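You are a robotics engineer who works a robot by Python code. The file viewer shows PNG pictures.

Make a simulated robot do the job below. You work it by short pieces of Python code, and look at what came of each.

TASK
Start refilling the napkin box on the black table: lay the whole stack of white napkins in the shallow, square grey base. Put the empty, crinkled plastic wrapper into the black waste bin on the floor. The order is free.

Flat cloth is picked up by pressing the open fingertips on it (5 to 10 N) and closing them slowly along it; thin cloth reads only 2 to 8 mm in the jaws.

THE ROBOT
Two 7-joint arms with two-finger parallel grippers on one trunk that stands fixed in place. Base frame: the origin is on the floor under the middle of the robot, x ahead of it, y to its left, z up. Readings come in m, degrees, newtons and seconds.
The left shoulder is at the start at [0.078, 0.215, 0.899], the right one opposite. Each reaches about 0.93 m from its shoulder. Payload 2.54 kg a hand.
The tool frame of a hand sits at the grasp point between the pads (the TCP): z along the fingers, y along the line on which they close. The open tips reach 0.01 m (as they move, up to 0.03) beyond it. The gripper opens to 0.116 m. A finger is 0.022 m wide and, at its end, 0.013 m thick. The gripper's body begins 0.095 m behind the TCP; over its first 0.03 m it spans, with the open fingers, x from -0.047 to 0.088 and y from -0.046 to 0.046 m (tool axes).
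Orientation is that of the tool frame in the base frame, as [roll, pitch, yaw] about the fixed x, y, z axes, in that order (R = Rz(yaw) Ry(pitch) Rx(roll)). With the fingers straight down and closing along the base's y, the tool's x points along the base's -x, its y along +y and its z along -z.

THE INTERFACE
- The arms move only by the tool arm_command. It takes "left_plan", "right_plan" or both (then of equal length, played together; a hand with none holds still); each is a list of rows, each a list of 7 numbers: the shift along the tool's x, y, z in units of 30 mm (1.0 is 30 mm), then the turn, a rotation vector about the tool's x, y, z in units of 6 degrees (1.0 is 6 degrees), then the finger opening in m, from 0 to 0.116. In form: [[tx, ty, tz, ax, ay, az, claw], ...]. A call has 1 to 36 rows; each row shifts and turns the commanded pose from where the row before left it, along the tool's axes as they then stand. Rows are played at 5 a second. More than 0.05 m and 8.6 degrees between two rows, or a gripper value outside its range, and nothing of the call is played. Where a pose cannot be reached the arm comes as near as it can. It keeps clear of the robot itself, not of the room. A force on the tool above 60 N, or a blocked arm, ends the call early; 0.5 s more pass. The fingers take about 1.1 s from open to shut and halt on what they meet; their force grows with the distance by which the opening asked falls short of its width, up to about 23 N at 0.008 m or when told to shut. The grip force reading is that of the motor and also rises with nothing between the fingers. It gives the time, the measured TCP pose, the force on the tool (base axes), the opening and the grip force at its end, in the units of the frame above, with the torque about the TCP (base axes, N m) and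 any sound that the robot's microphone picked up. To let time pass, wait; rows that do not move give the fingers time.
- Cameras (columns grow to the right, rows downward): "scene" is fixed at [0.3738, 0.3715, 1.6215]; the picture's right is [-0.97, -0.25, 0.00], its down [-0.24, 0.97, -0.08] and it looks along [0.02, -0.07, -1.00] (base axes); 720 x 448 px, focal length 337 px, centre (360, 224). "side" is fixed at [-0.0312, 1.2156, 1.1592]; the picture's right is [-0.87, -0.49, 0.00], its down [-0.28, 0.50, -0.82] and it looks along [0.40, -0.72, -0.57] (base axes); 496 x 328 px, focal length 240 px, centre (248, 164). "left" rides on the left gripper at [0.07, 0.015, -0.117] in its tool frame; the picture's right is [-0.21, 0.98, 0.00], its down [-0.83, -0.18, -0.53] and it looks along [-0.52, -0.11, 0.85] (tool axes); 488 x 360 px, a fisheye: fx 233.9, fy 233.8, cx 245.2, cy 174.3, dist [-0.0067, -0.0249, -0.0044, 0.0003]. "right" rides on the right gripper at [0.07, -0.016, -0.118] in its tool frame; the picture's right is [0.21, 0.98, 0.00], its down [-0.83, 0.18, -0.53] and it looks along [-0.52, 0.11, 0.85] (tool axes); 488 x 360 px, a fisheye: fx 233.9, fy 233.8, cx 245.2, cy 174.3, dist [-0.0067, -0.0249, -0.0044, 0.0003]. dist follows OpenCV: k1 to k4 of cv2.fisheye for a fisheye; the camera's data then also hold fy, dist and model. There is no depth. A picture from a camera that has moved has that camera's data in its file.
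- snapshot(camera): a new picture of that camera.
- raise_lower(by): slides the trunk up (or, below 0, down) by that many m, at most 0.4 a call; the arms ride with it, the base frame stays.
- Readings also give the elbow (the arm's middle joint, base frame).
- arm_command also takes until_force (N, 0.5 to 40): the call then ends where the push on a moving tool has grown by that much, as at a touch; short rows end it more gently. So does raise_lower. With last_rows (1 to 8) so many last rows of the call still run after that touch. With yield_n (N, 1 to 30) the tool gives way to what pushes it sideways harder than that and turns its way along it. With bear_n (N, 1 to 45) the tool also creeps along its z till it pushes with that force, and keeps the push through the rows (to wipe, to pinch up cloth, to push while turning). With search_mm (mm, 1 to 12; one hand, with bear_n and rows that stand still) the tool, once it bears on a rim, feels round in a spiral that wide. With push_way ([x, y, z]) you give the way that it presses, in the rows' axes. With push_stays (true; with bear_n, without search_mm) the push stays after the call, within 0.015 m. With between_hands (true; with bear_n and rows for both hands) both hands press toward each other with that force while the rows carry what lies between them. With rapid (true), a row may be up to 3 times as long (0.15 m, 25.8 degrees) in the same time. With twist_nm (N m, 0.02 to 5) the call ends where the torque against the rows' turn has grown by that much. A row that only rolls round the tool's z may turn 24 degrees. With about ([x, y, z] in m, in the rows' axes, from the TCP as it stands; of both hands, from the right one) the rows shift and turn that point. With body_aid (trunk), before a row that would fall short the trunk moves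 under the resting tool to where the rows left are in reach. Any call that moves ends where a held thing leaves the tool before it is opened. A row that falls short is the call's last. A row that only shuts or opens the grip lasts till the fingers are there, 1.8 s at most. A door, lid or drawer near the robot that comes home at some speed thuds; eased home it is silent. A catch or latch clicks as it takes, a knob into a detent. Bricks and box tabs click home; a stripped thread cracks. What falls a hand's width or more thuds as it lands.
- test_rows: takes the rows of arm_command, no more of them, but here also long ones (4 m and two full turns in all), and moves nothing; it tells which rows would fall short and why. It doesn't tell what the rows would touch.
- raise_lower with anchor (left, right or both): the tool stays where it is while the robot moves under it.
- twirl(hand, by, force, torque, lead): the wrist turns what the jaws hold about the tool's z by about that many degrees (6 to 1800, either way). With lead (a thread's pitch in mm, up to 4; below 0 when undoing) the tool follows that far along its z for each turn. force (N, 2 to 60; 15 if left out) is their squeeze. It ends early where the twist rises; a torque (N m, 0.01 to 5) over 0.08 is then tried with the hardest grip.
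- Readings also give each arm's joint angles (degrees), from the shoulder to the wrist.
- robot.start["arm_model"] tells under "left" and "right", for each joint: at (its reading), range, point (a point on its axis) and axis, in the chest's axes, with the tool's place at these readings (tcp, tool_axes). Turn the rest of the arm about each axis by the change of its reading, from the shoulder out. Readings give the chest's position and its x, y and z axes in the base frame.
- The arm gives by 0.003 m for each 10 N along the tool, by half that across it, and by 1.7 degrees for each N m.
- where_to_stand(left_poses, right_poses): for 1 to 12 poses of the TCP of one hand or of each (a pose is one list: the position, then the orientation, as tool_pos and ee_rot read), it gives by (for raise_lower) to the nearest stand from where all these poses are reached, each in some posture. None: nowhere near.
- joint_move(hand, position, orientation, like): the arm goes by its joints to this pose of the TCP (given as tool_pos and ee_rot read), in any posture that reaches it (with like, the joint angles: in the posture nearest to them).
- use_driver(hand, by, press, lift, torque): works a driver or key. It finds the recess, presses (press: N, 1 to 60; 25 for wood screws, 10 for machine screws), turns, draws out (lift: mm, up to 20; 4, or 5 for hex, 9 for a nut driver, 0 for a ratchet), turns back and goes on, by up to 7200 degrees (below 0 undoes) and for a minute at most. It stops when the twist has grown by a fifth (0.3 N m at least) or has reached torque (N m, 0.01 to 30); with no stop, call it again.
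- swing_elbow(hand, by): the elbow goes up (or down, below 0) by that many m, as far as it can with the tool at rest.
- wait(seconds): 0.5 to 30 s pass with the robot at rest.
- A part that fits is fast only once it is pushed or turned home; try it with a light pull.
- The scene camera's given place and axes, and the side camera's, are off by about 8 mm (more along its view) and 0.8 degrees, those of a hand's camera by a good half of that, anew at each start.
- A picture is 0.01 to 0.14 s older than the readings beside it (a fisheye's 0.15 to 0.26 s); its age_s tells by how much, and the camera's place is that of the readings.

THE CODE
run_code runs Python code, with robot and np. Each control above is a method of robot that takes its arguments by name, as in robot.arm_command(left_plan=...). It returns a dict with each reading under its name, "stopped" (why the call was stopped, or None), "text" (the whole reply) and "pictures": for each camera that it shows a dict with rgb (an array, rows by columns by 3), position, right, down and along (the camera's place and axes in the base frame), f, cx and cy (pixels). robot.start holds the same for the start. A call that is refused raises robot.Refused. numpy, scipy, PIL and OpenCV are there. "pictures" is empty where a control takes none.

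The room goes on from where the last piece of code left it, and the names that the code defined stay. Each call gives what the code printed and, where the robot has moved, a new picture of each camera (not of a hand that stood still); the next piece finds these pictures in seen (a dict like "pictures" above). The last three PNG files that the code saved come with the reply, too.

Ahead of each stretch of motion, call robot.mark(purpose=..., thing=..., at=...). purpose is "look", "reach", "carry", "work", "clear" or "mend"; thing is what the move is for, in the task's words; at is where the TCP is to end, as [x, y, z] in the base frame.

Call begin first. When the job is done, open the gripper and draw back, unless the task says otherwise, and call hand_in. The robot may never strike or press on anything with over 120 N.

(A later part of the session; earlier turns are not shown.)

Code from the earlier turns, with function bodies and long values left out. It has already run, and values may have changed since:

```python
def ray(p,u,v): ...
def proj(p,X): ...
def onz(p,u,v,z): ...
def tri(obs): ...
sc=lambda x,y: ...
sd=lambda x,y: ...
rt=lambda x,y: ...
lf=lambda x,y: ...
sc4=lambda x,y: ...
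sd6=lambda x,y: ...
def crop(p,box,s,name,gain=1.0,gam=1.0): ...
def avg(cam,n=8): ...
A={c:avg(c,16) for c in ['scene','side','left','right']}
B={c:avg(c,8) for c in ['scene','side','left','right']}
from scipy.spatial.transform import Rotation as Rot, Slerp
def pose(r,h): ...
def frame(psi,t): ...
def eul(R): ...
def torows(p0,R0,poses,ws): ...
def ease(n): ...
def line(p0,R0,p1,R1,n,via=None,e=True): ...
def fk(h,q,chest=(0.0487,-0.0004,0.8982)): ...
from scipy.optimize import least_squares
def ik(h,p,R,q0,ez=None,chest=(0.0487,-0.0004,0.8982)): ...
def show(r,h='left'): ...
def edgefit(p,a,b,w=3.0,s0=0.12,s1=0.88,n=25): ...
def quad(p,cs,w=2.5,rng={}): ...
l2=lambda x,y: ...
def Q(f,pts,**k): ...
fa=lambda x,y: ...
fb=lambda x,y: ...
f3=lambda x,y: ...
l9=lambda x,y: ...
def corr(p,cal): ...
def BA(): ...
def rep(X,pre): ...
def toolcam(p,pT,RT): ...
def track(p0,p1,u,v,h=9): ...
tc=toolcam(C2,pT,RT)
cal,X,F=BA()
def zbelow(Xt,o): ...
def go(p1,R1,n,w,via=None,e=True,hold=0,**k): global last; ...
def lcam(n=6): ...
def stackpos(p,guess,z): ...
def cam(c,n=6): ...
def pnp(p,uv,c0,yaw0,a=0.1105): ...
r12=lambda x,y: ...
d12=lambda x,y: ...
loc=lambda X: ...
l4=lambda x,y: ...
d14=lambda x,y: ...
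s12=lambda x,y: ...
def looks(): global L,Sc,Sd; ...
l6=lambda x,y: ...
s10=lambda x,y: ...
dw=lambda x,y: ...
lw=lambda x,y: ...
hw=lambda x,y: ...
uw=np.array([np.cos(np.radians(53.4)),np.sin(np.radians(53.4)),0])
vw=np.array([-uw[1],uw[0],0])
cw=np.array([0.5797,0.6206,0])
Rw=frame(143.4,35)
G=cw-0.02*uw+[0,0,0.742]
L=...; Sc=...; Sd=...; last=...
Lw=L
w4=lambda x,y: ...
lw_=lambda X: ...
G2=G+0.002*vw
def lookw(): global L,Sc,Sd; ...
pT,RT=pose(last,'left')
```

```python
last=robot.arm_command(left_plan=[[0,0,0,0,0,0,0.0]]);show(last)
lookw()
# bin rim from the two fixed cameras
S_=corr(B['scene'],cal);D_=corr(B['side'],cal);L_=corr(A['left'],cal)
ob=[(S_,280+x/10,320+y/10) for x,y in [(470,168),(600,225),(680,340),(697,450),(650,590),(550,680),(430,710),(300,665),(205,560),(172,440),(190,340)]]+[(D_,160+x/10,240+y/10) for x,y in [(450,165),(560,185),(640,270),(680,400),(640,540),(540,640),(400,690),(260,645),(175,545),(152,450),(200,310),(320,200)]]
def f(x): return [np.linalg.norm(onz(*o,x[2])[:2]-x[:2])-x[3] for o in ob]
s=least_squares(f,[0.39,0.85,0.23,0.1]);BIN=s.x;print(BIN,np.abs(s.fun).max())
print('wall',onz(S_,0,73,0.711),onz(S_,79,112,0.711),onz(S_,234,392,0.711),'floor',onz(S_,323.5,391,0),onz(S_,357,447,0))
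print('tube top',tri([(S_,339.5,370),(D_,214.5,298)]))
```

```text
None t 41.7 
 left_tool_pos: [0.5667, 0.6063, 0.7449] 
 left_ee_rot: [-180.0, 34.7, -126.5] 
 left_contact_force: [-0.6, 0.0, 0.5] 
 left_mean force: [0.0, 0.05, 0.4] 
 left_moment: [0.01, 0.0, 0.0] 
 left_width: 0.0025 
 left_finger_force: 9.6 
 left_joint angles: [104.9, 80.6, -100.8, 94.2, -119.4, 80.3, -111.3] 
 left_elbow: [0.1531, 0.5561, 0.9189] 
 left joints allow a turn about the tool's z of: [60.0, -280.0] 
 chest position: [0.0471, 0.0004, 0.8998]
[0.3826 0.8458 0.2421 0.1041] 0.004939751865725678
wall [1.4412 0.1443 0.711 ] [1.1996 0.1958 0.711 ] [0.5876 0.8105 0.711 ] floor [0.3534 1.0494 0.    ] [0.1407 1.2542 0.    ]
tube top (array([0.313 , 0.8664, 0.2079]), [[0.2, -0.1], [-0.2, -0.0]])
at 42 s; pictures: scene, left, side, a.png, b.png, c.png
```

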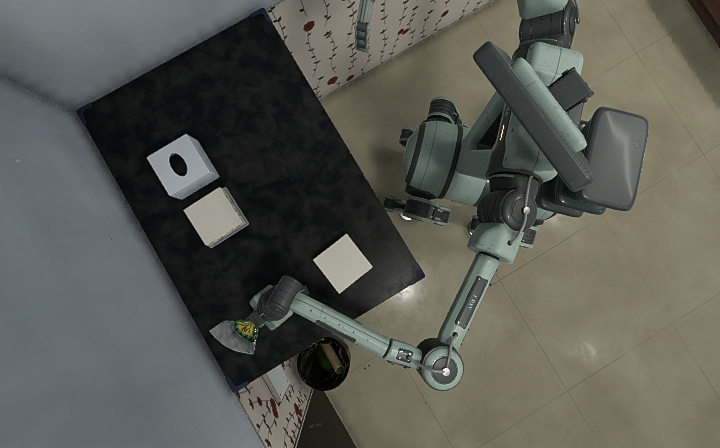

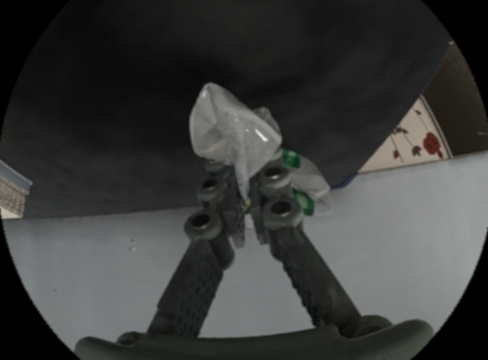

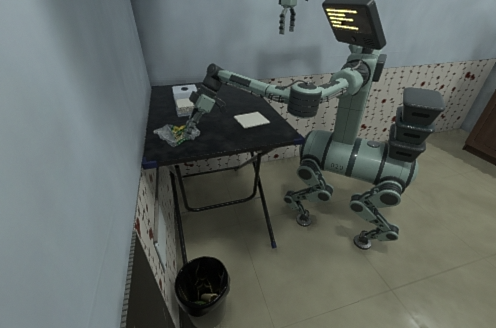

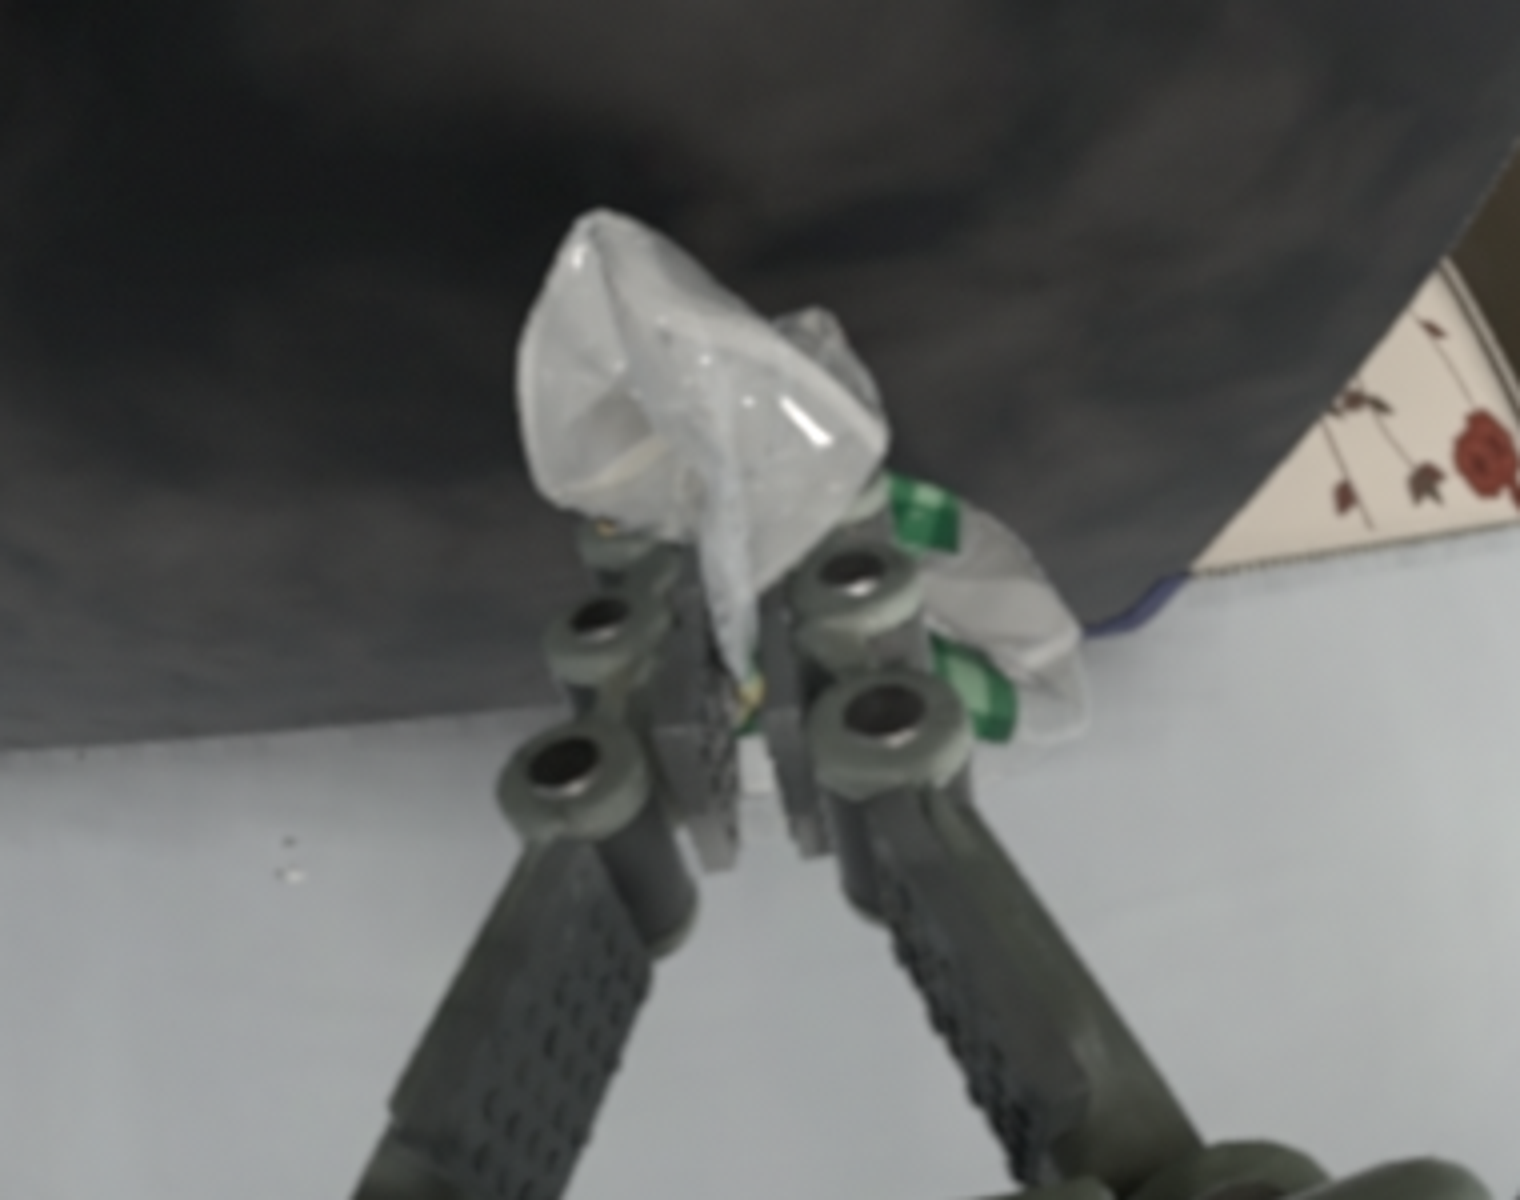

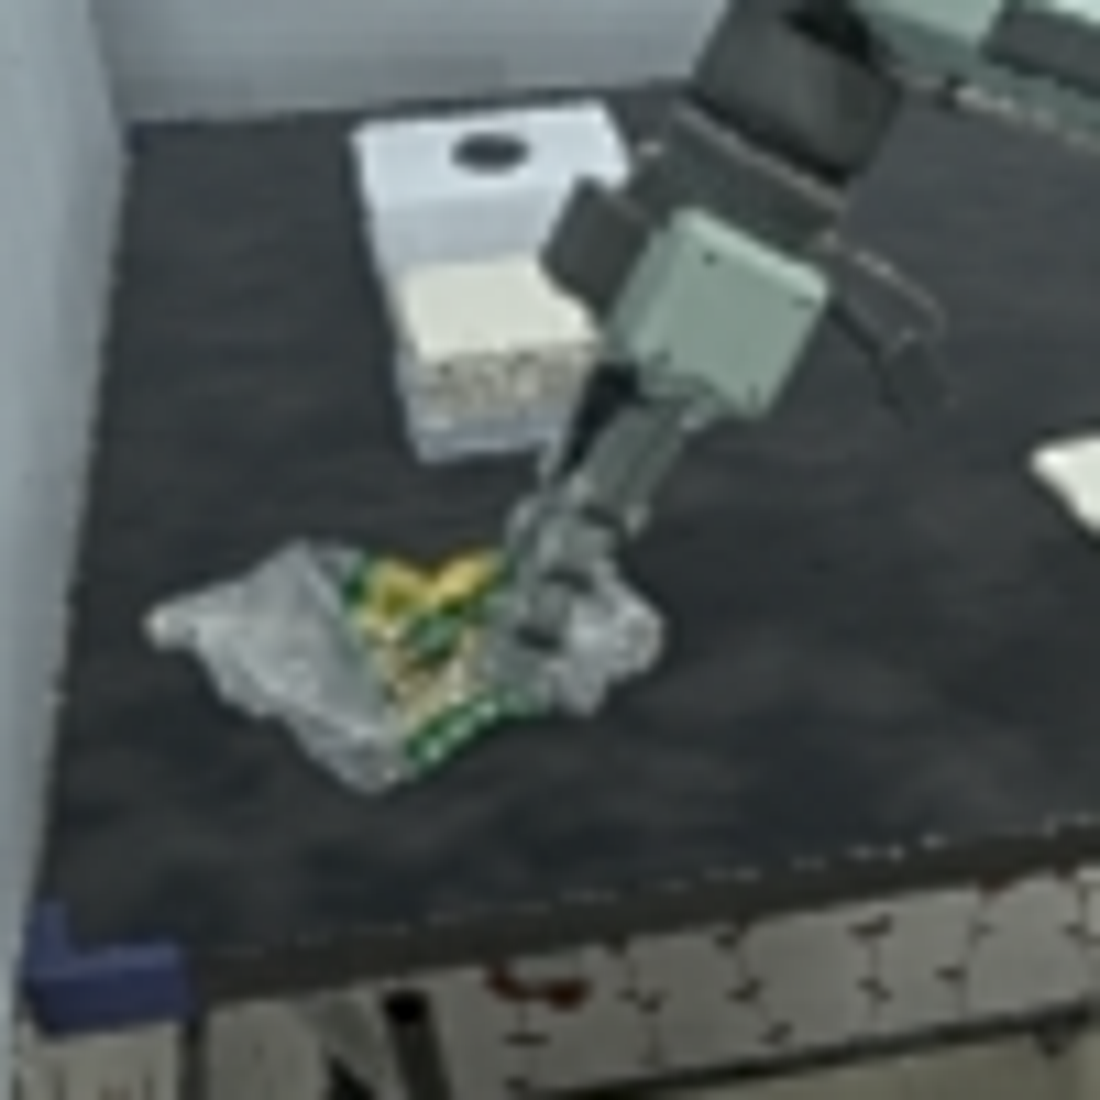

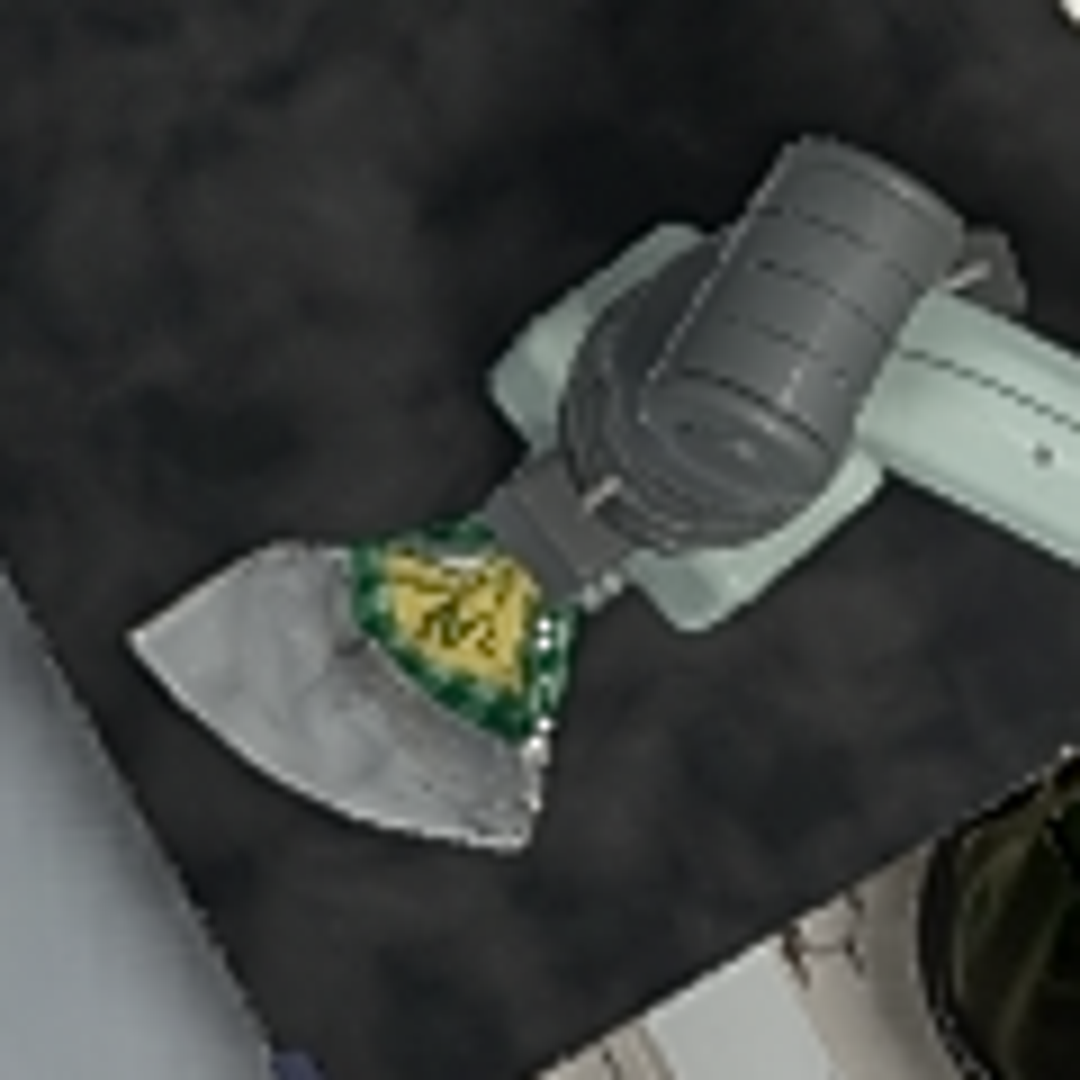

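```python
T0=np.array([0.172,0.398]);tu=np.array([0.7107,0.7035]);tv=np.array([0.7035,-0.7107])
def dtable(P):
    P=np.atleast_2d(P);a=(P[:,:2]-T0)@tu;b=(P[:,:2]-T0)@tv
    return np.sqrt(np.maximum(0,-a)**2+np.maximum(0,-b)**2+np.maximum(0,np.maximum(P[:,2]-0.713,0.67-P[:,2]))**2)
def armclear(pts):
    s=np.linspace(0,1,25)[:,None];return min(dtable(a*(1-s)+b*s).min() for a,b in zip(pts[:-1],pts[1:]))
def relframe(al,lean): return frame(al-90,-lean)
def elbow(S,Wr,sw):
    d=Wr-S;D=np.linalg.norm(d);d/=D;a=(0.3506**2-0.3406**2+D*D)/(2*D);h=np.sqrt(max(0,0.3506**2-a*a))
    l=np.cross([0,0,1],d);l/=np.linalg.norm(l);up=np.cross(d,l);return S+a*d+h*(np.cos(np.radians(sw))*l+np.sin(np.radians(sw))*up)
print(relframe(30,55)@[-np.cos(np.radians(35)),0,np.sin(np.radians(35))],relframe(30,55)[:,2])
for sz,z in [(0.899,0.55),(0.899,0.45),(0.77,0.42),(0.77,0.30)]:
  for al in (20,30,40):
    for lean in (55,65):
        R=relframe(al,lean);p=np.array([0.385,0.84,z]);Wr=p-0.235*R[:,2];S=np.array([0.078,0.215,sz])
        print(sz,z,al,lean,'reach',np.linalg.norm(Wr-S).round(3),[armclear([S,elbow(S,Wr,sw),Wr,p]).round(3) for sw in (-60,-30,0,30,60,90)])
```

```text
[-0. -0. -1.] [ 0.7094  0.4096 -0.5736]
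0.899 0.55 20 55 reach 0.612 [np.float64(0.113), np.float64(0.159), np.float64(0.192), np.float64(0.203), np.float64(0.203), np.float64(0.203)]
0.899 0.55 20 65 reach 0.615 [np.float64(0.118), np.float64(0.16), np.float64(0.189), np.float64(0.203), np.float64(0.203), np.float64(0.203)]
0.899 0.55 30 55 reach 0.587 [np.float64(0.117), np.float64(0.163), np.float64(0.195), np.float64(0.195), np.float64(0.195), np.float64(0.19)]
0.899 0.55 30 65 reach 0.588 [np.float64(0.126), np.float64(0.166), np.float64(0.196), np.float64(0.202), np.float64(0.202), np.float64(0.186)]
0.899 0.55 40 55 reach 0.568 [np.float64(0.119), np.float64(0.164), np.float64(0.177), np.float64(0.177), np.float64(0.177), np.float64(0.165)]
0.899 0.55 40 65 reach 0.567 [np.float64(0.129), np.float64(0.168), np.float64(0.183), np.float64(0.183), np.float64(0.182), np.float64(0.16)]
0.899 0.45 20 55 reach 0.654 [np.float64(0.095), np.float64(0.127), np.float64(0.149), np.float64(0.162), np.float64(0.165), np.float64(0.157)]
0.899 0.45 20 65 reach 0.662 [np.float64(0.096), np.float64(0.123), np.float64(0.141), np.float64(0.15), np.float64(0.149), np.float64(0.139)]
0.899 0.45 30 55 reach 0.631 [np.float64(0.104), np.float64(0.137), np.float64(0.16), np.float64(0.173), np.float64(0.176), np.float64(0.157)]
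0.899 0.45 30 65 reach 0.637 [np.float64(0.108), np.float64(0.137), np.float64(0.155), np.float64(0.164), np.float64(0.164), np.float64(0.152)]
0.899 0.45 40 55 reach 0.613 [np.float64(0.108), np.float64(0.141), np.float64(0.163), np.float64(0.177), np.float64(0.172), np.float64(0.139)]
0.899 0.45 40 65 reach 0.617 [np.float64(0.115), np.float64(0.143), np.float64(0.16), np.float64(0.168), np.float64(0.168), np.float64(0.135)]
0.77 0.42 20 55 reach 0.612 [np.float64(0.12), np.float64(0.138), np.float64(0.141), np.float64(0.133), np.float64(0.117), np.float64(0.095)]
0.77 0.42 20 65 reach 0.616 [np.float64(0.129), np.float64(0.144), np.float64(0.145), np.float64(0.134), np.float64(0.115), np.float64(0.088)]
0.77 0.42 30 55 reach 0.588 [np.float64(0.129), np.float64(0.145), np.float64(0.147), np.float64(0.137), np.float64(0.121), np.float64(0.1)]
0.77 0.42 30 65 reach 0.589 [np.float64(0.14), np.float64(0.152), np.float64(0.152), np.float64(0.139), np.float64(0.118), np.float64(0.092)]
0.77 0.42 40 55 reach 0.568 [np.float64(0.135), np.float64(0.148), np.float64(0.148), np.float64(0.137), np.float64(0.122), np.float64(0.103)]
0.77 0.42 40 65 reach 0.567 [np.float64(0.146), np.float64(0.156), np.float64(0.153), np.float64(0.138), np.float64(0.117), np.float64(0.093)]
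0.77 0.3 20 55 reach 0.664 [np.float64(0.104), np.float64(0.111), np.float64(0.111), np.float64(0.101), np.float64(0.08), np.float64(0.052)]
0.77 0.3 20 65 reach 0.674 [np.float64(0.105), np.float64(0.11), np.float64(0.108), np.float64(0.098), np.float64(0.081), np.float64(0.058)]
0.77 0.3 30 55 reach 0.642 [np.float64(0.122), np.float64(0.127), np.float64(0.124), np.float64(0.109), np.float64(0.083), np.float64(0.049)]
0.77 0.3 30 65 reach 0.649 [np.float64(0.127), np.float64(0.13), np.float64(0.126), np.float64(0.111), np.float64(0.084), np.float64(0.05)]
0.77 0.3 40 55 reach 0.624 [np.float64(0.131), np.float64(0.134), np.float64(0.128), np.float64(0.11), np.float64(0.081), np.float64(0.046)]
0.77 0.3 40 65 reach 0.63 [np.float64(0.139), np.float64(0.139), np.float64(0.131), np.float64(0.112), np.float64(0.081), np.float64(0.041)]
at 42 s; pictures: none, as the robot has not moved
```

```python
pT,RT=pose(last,'left')
wp=[RT.T@(a*uw+b*vw+[0,0,c]) for a,b,c in [(0.14,-0.06,-0.015),(0.10,0.06,-0.03),(0.09,-0.06,-0.03),(-0.04,0,-0.02),(0.12,0,0)]]
hp=[np.array(x) for x in [(0.09,0.015,-0.11),(0,0.046,-0.1),(0,-0.046,-0.1),(-0.047,0,-0.1),(0,0,-0.235)]]
pe=np.array([0.374,0.832,0.56]);n=26
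P_=[p for p,_ in line(pT,RT,pe,RT,n,via=[pT+[-0.01,-0.01,0.15],[0.40,0.74,0.86],[0.365,0.825,0.78]])]
ps=[]
for i,p in enumerate(P_):
    s=np.clip((i-2)/(n-4),0,1);s=0.8*s+0.2*(3*s*s-2*s**3)
    R=frame(143.4-15.4*s,35+20*s)@Rot.from_euler('z',-180*s,degrees=True).as_matrix();ps.append((p,R))
    W_=np.array([p+R@w for w in wp]);H_=np.array([p+R@w for w in hp])
    if i%2==0 or i==n-1:print(i,p,dtable(W_).min().round(3),((1.398-W_[:,0]-W_[:,1])/1.414).min().round(3),dtable(H_).min().round(3))
rows=torows(pT,RT,ps,[0.0]*n);mx=max(np.linalg.norm(r_[3:6])*6 for r_ in rows);print(mx,max(np.linalg.norm(r_[:3])*.03 for r_ in rows))
print(robot.test_rows(left_plan=rows)['text'])
```

```text
0 [0.5658 0.6059 0.7544] 0.012 0.013 0.08
2 [0.5608 0.6073 0.7791] 0.037 0.015 0.105
4 [0.5488 0.6149 0.8054] 0.056 0.013 0.127
6 [0.5287 0.6311 0.8267] 0.067 0.016 0.147
8 [0.5014 0.6562 0.8383] 0.078 0.024 0.162
10 [0.4701 0.688  0.8373] 0.096 0.036 0.17
12 [0.4392 0.7227 0.8228] 0.109 0.051 0.157
14 [0.4126 0.7562 0.7954] 0.101 0.066 0.142
16 [0.3927 0.7849 0.7571] 0.102 0.079 0.129
18 [0.3803 0.8065 0.7109] 0.114 0.085 0.122
20 [0.3744 0.8206 0.6611] 0.135 0.09 0.125
22 [0.3729 0.8283 0.6132] 0.153 0.095 0.129
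24 [0.3735 0.8314 0.5741] 0.173 0.1 0.136
25 [0.374 0.832 0.56 ] 0.178 0.099 0.14
8.530296470188194 0.026358410235098342
every row is in reach
at 42 s; pictures: scene, side
```

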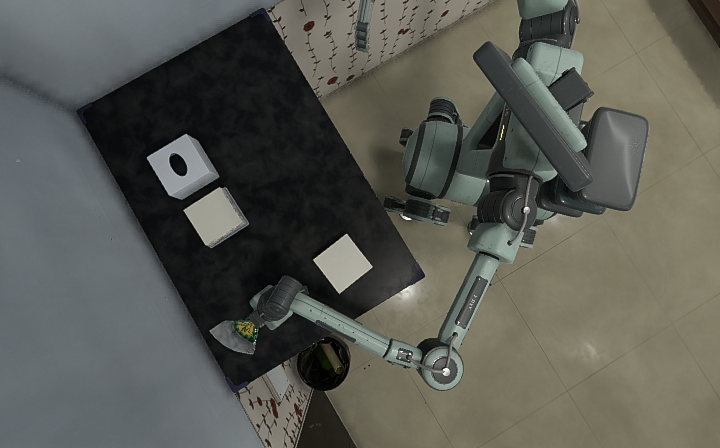

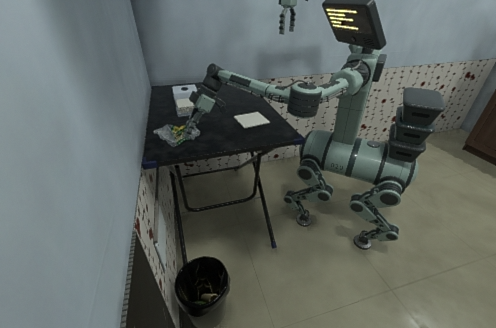

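```python
P_=[p for p,_ in line(pT,RT,pe,RT,n,via=[pT+[-0.03,-0.03,0.15],[0.39,0.73,0.86],[0.365,0.825,0.78]])]
ps=[(p,R) for p,(_,R) in zip(P_,ps)]
robot.mark(purpose='carry',thing='empty plastic wrapper',at=[0.374,0.832,0.30])
last=robot.arm_command(left_plan=torows(pT,RT,ps,[0.0]*n));show(last)
def lookb():
    global L,Sd,Sc
    L=lcam();crop(L,(60,60,440,360),3,'a.png',1.4,0.7)
    Sd=cam('side');crop(Sd,(140,150,300,328),6,'b.png',1.5,0.7)
    Sc=cam('scene');crop(Sc,(265,310,405,448),8,'c.png',1.5,0.7)
    print('arm clearance',armclear(fk('left',last['left_joint angles'],np.array(last['chest position']))[2][1:]))
lookb()
```

```text
None t 47.3 
 left_tool_pos: [0.3745, 0.8299, 0.5596] 
 left_ee_rot: [179.8, -55.2, 38.0] 
 left_contact_force: [0.2, 0.2, 0.5] 
 left_moment: [-0.02, 0.02, 0.04] 
 left_width: 0.0023 
 left_finger_force: 9.2 
 left_joint angles: [147.9, 132.4, -131.2, 79.0, -123.0, 35.4, -3.1] 
 left_elbow: [-0.0298, 0.4839, 0.7007] 
 left joints allow a turn about the tool's z of: [250.0, -190.0] 
 chest position: [0.0491, -0.0002, 0.8986]
arm clearance 0.17550908713100905
at 47 s; pictures: scene, left, side, a.png, b.png, c.png
```

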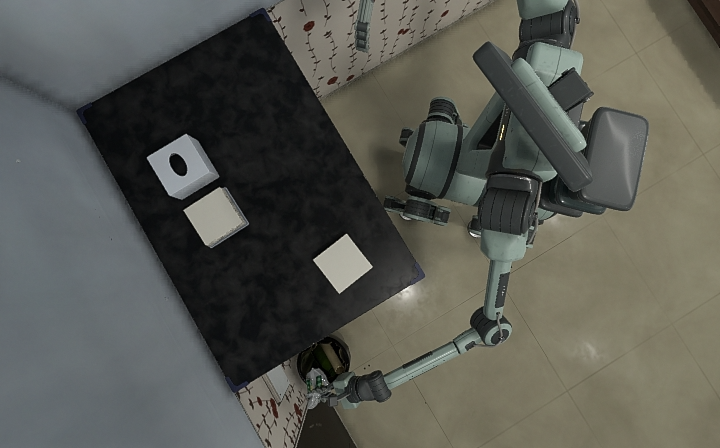

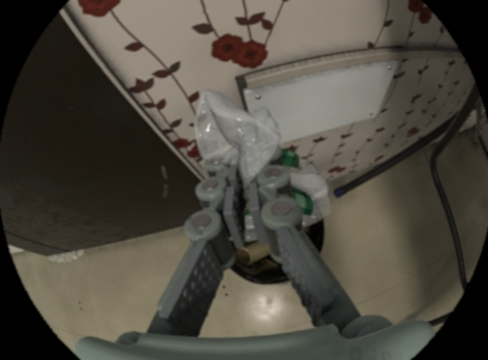

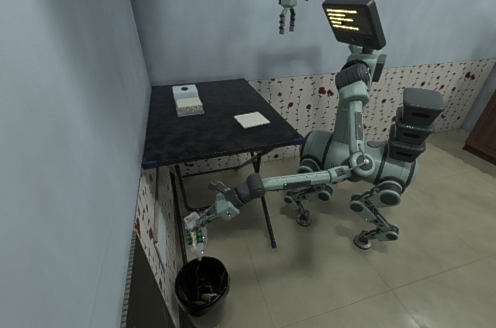

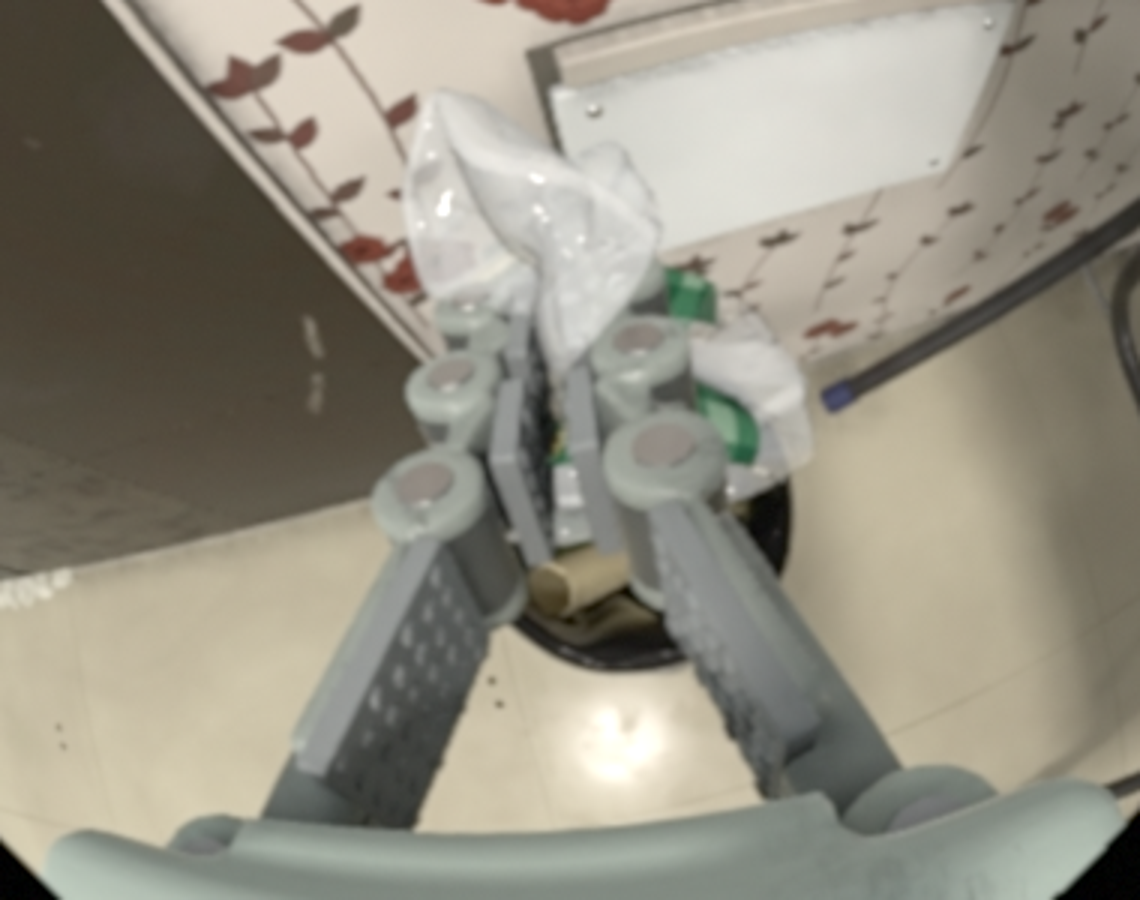

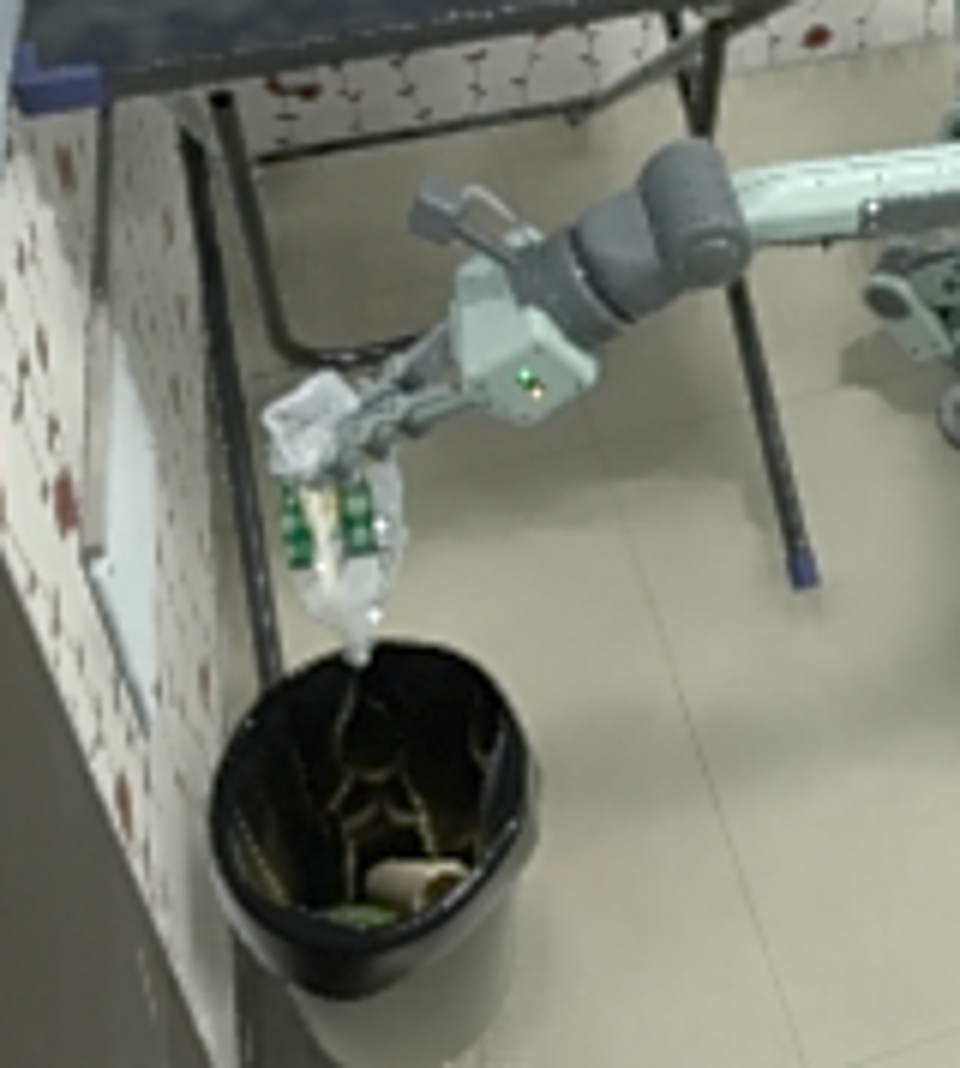

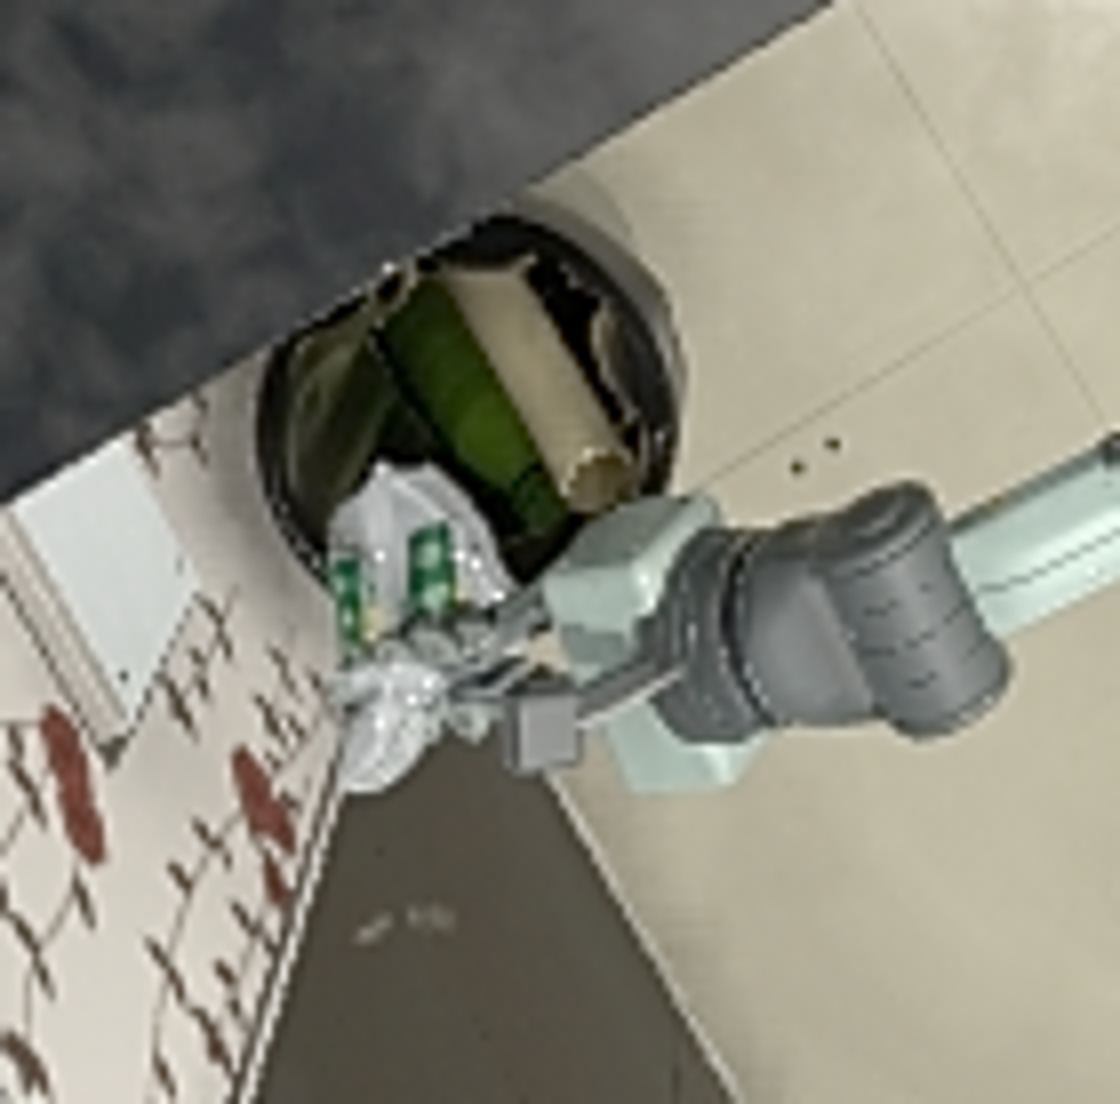

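```python
print([np.linalg.norm(onz(L,60+x/3,60+y/3,BIN[2])[:2]-BIN[:2]) for x,y in [(620,671),(791,520),(520,632)]])
last=robot.raise_lower(by=-0.125);show(last)
pT,RT=pose(last,'left');pe=np.array([0.384,0.841,0.31])
rows=torows(pT,RT,line(pT,RT,pe,RT,8,via=[[0.384,0.841,0.39]]),[0.0]*8)
tr=robot.test_rows(left_plan=rows);print(tr['text'])
if 'every row' in tr['text'] and last['stopped'] is None:
    robot.mark(purpose='carry',thing='empty plastic wrapper',at=pe.tolist())
    last=robot.arm_command(left_plan=rows);show(last)
lookb()
```

```text
[np.float64(0.10271258854044199), np.float64(0.10110365217551823), np.float64(0.1043244284078619)]
None t 49.4 
 left_tool_pos: [0.3742, 0.8322, 0.4351] 
 left_ee_rot: [-179.9, -55.1, 37.9] 
 left_contact_force: [0.0, -0.6, -0.3] 
 left_moment: [0.03, -0.03, -0.02] 
 left_width: 0.0023 
 left_finger_force: 9.0 
 left_joint angles: [148.2, 132.4, -131.1, 78.9, -123.1, 35.7, -3.4] 
 left_elbow: [-0.0291, 0.4866, 0.5743] 
 chest position: [0.0491, 0.0005, 0.7748]
every row is in reach
None t 51.3 
 left_tool_pos: [0.3848, 0.8387, 0.3106] 
 left_ee_rot: [180.0, -55.1, 37.8] 
 left_contact_force: [-0.4, -0.5, 0.1] 
 left_moment: [-0.08, 0.04, -0.03] 
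 left_width: 0.0023 
 left_finger_force: 8.5 
 left_joint angles: [161.9, 134.4, -146.6, 57.9, -109.5, 21.6, -24.6] 
 left_elbow: [0.0199, 0.4745, 0.5452] 
 left joints allow a turn about the tool's z of: [150.0, -200.0] 
 chest position: [0.0491, 0.0005, 0.7747]
arm clearance 0.13690638924542237
at 51 s; pictures: scene, right, left, side, a.png, b.png, c.png
```

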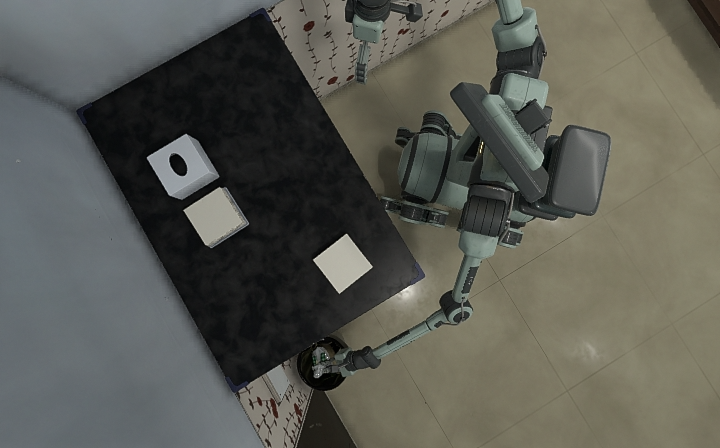

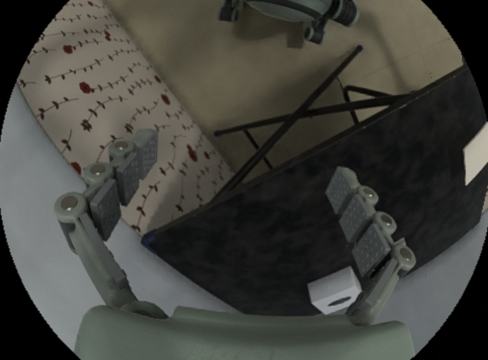

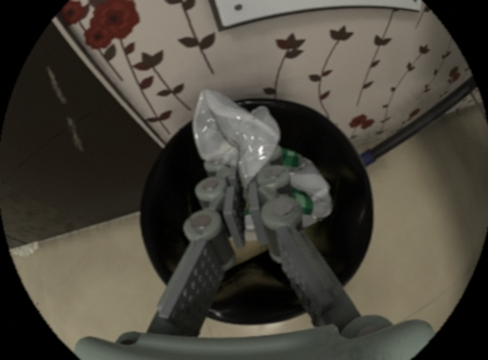

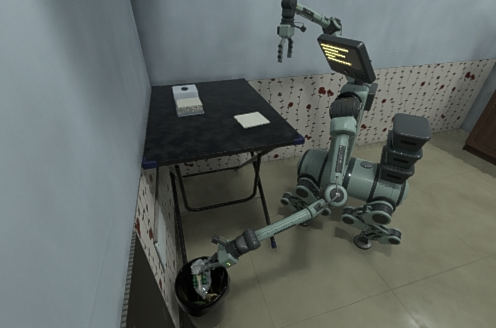

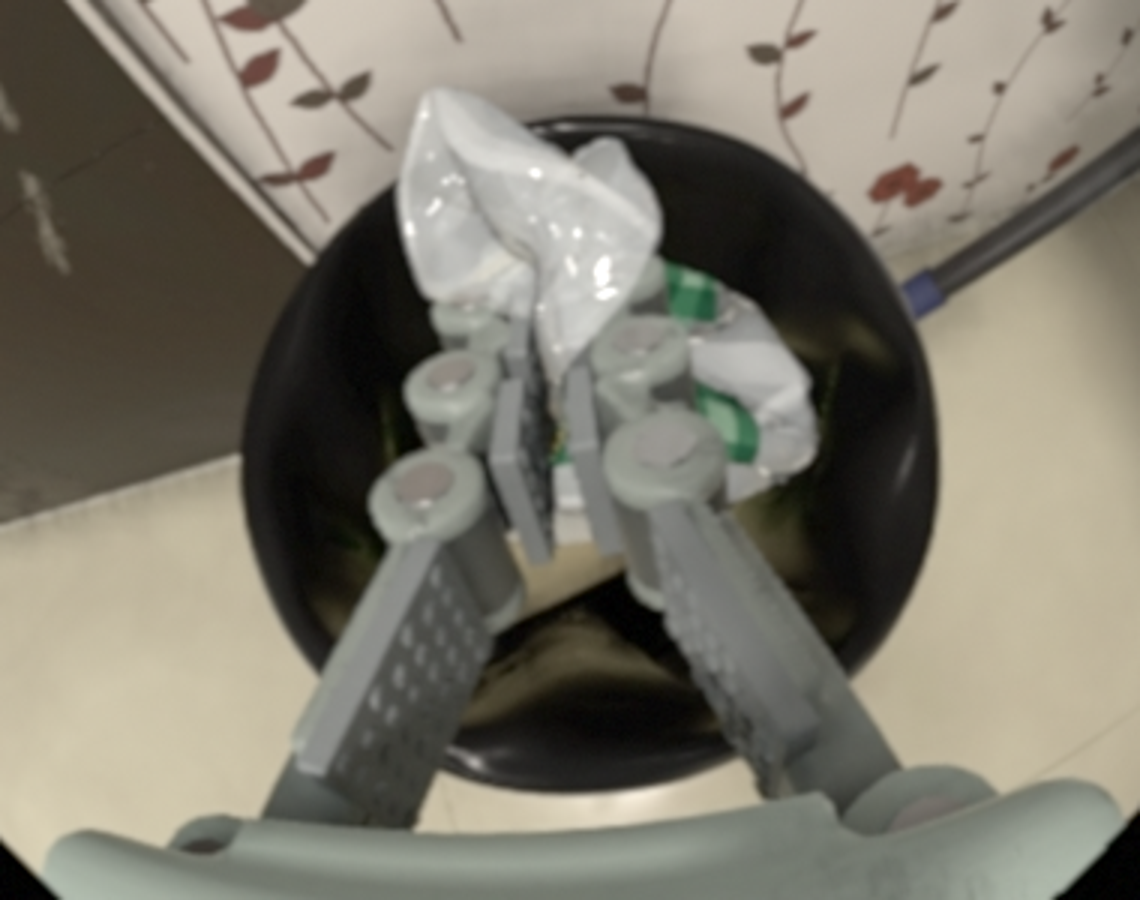

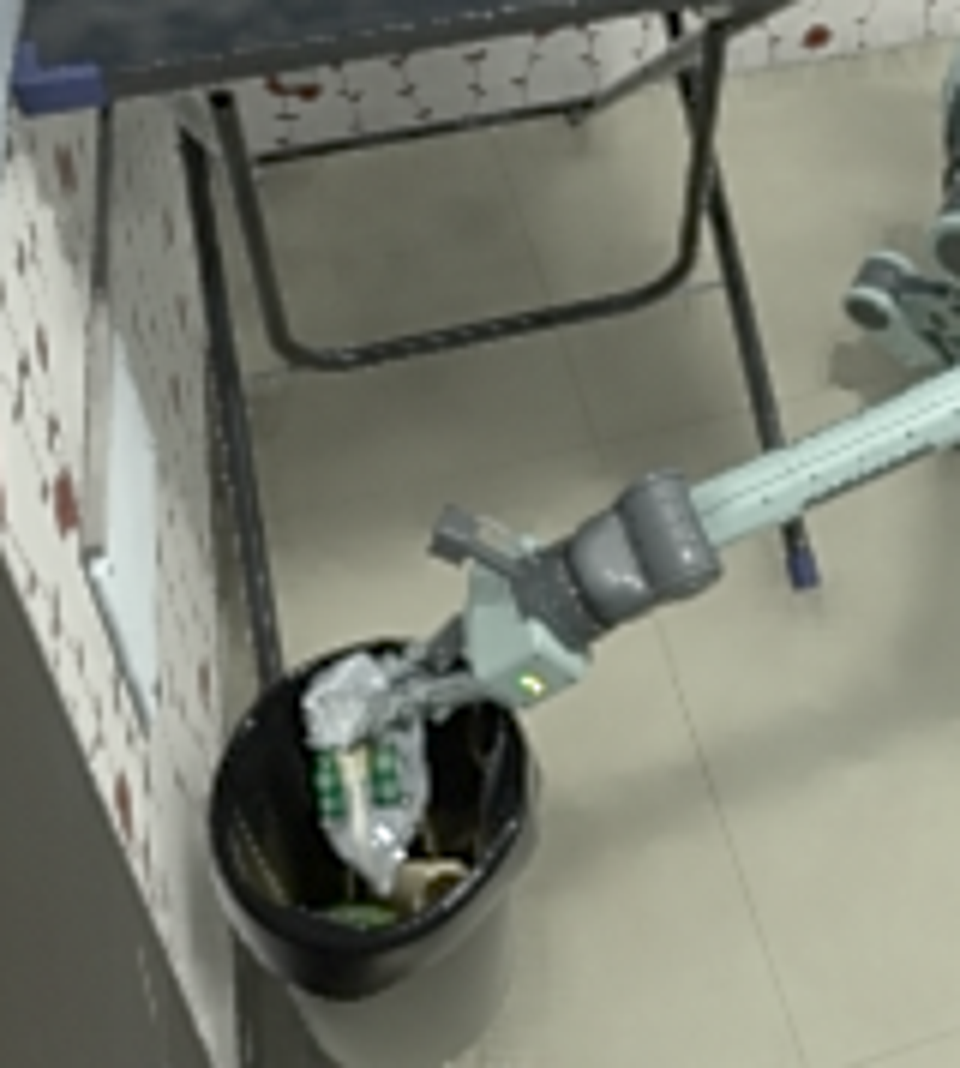

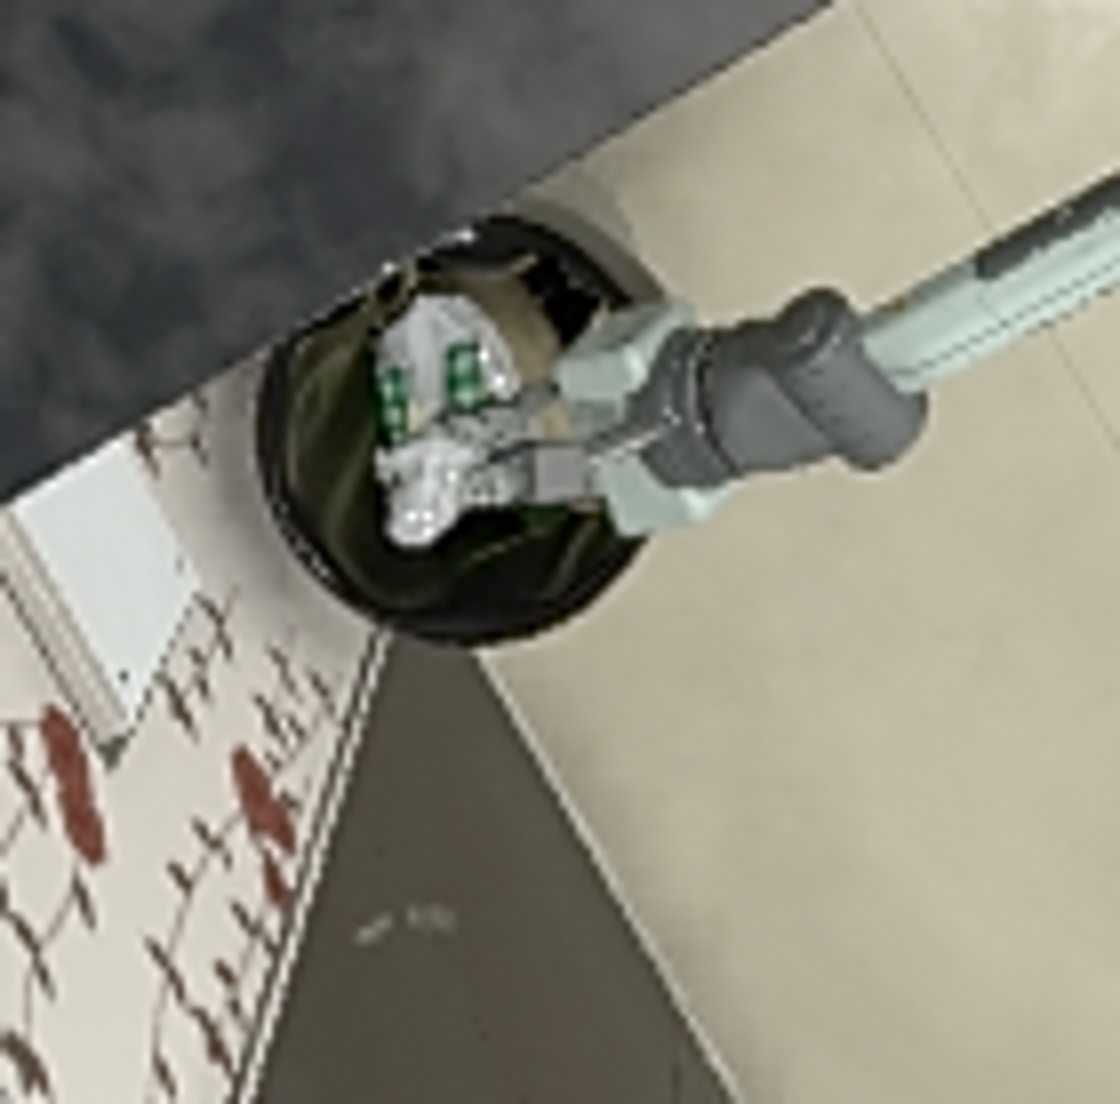

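```python
pT,RT=pose(last,'left');pe=np.array([0.391,0.849,0.28])
rows=torows(pT,RT,line(pT,RT,pe,RT,4),[0.0]*4)
tr=robot.test_rows(left_plan=rows);print(tr['text'])
if 'every row' in tr['text']:
    robot.mark(purpose='carry',thing='empty plastic wrapper',at=pe.tolist())
    last=robot.arm_command(left_plan=rows+[[0,0,0,0,0,0,0.116]]*3);show(last)
lookb()
```

```text
left hand would fall short: row 4 (row 4: joint 1, 3 at its end (1 is at the shoulder); short by 0.007 m and 0.0 degrees; another posture of the arm reaches the last pose; with body_aid the robot looks for a place from which the rows are in reach)
arm clearance 0.13690638924542237
at 51 s; pictures: scene, side, a.png, b.png, c.png
```

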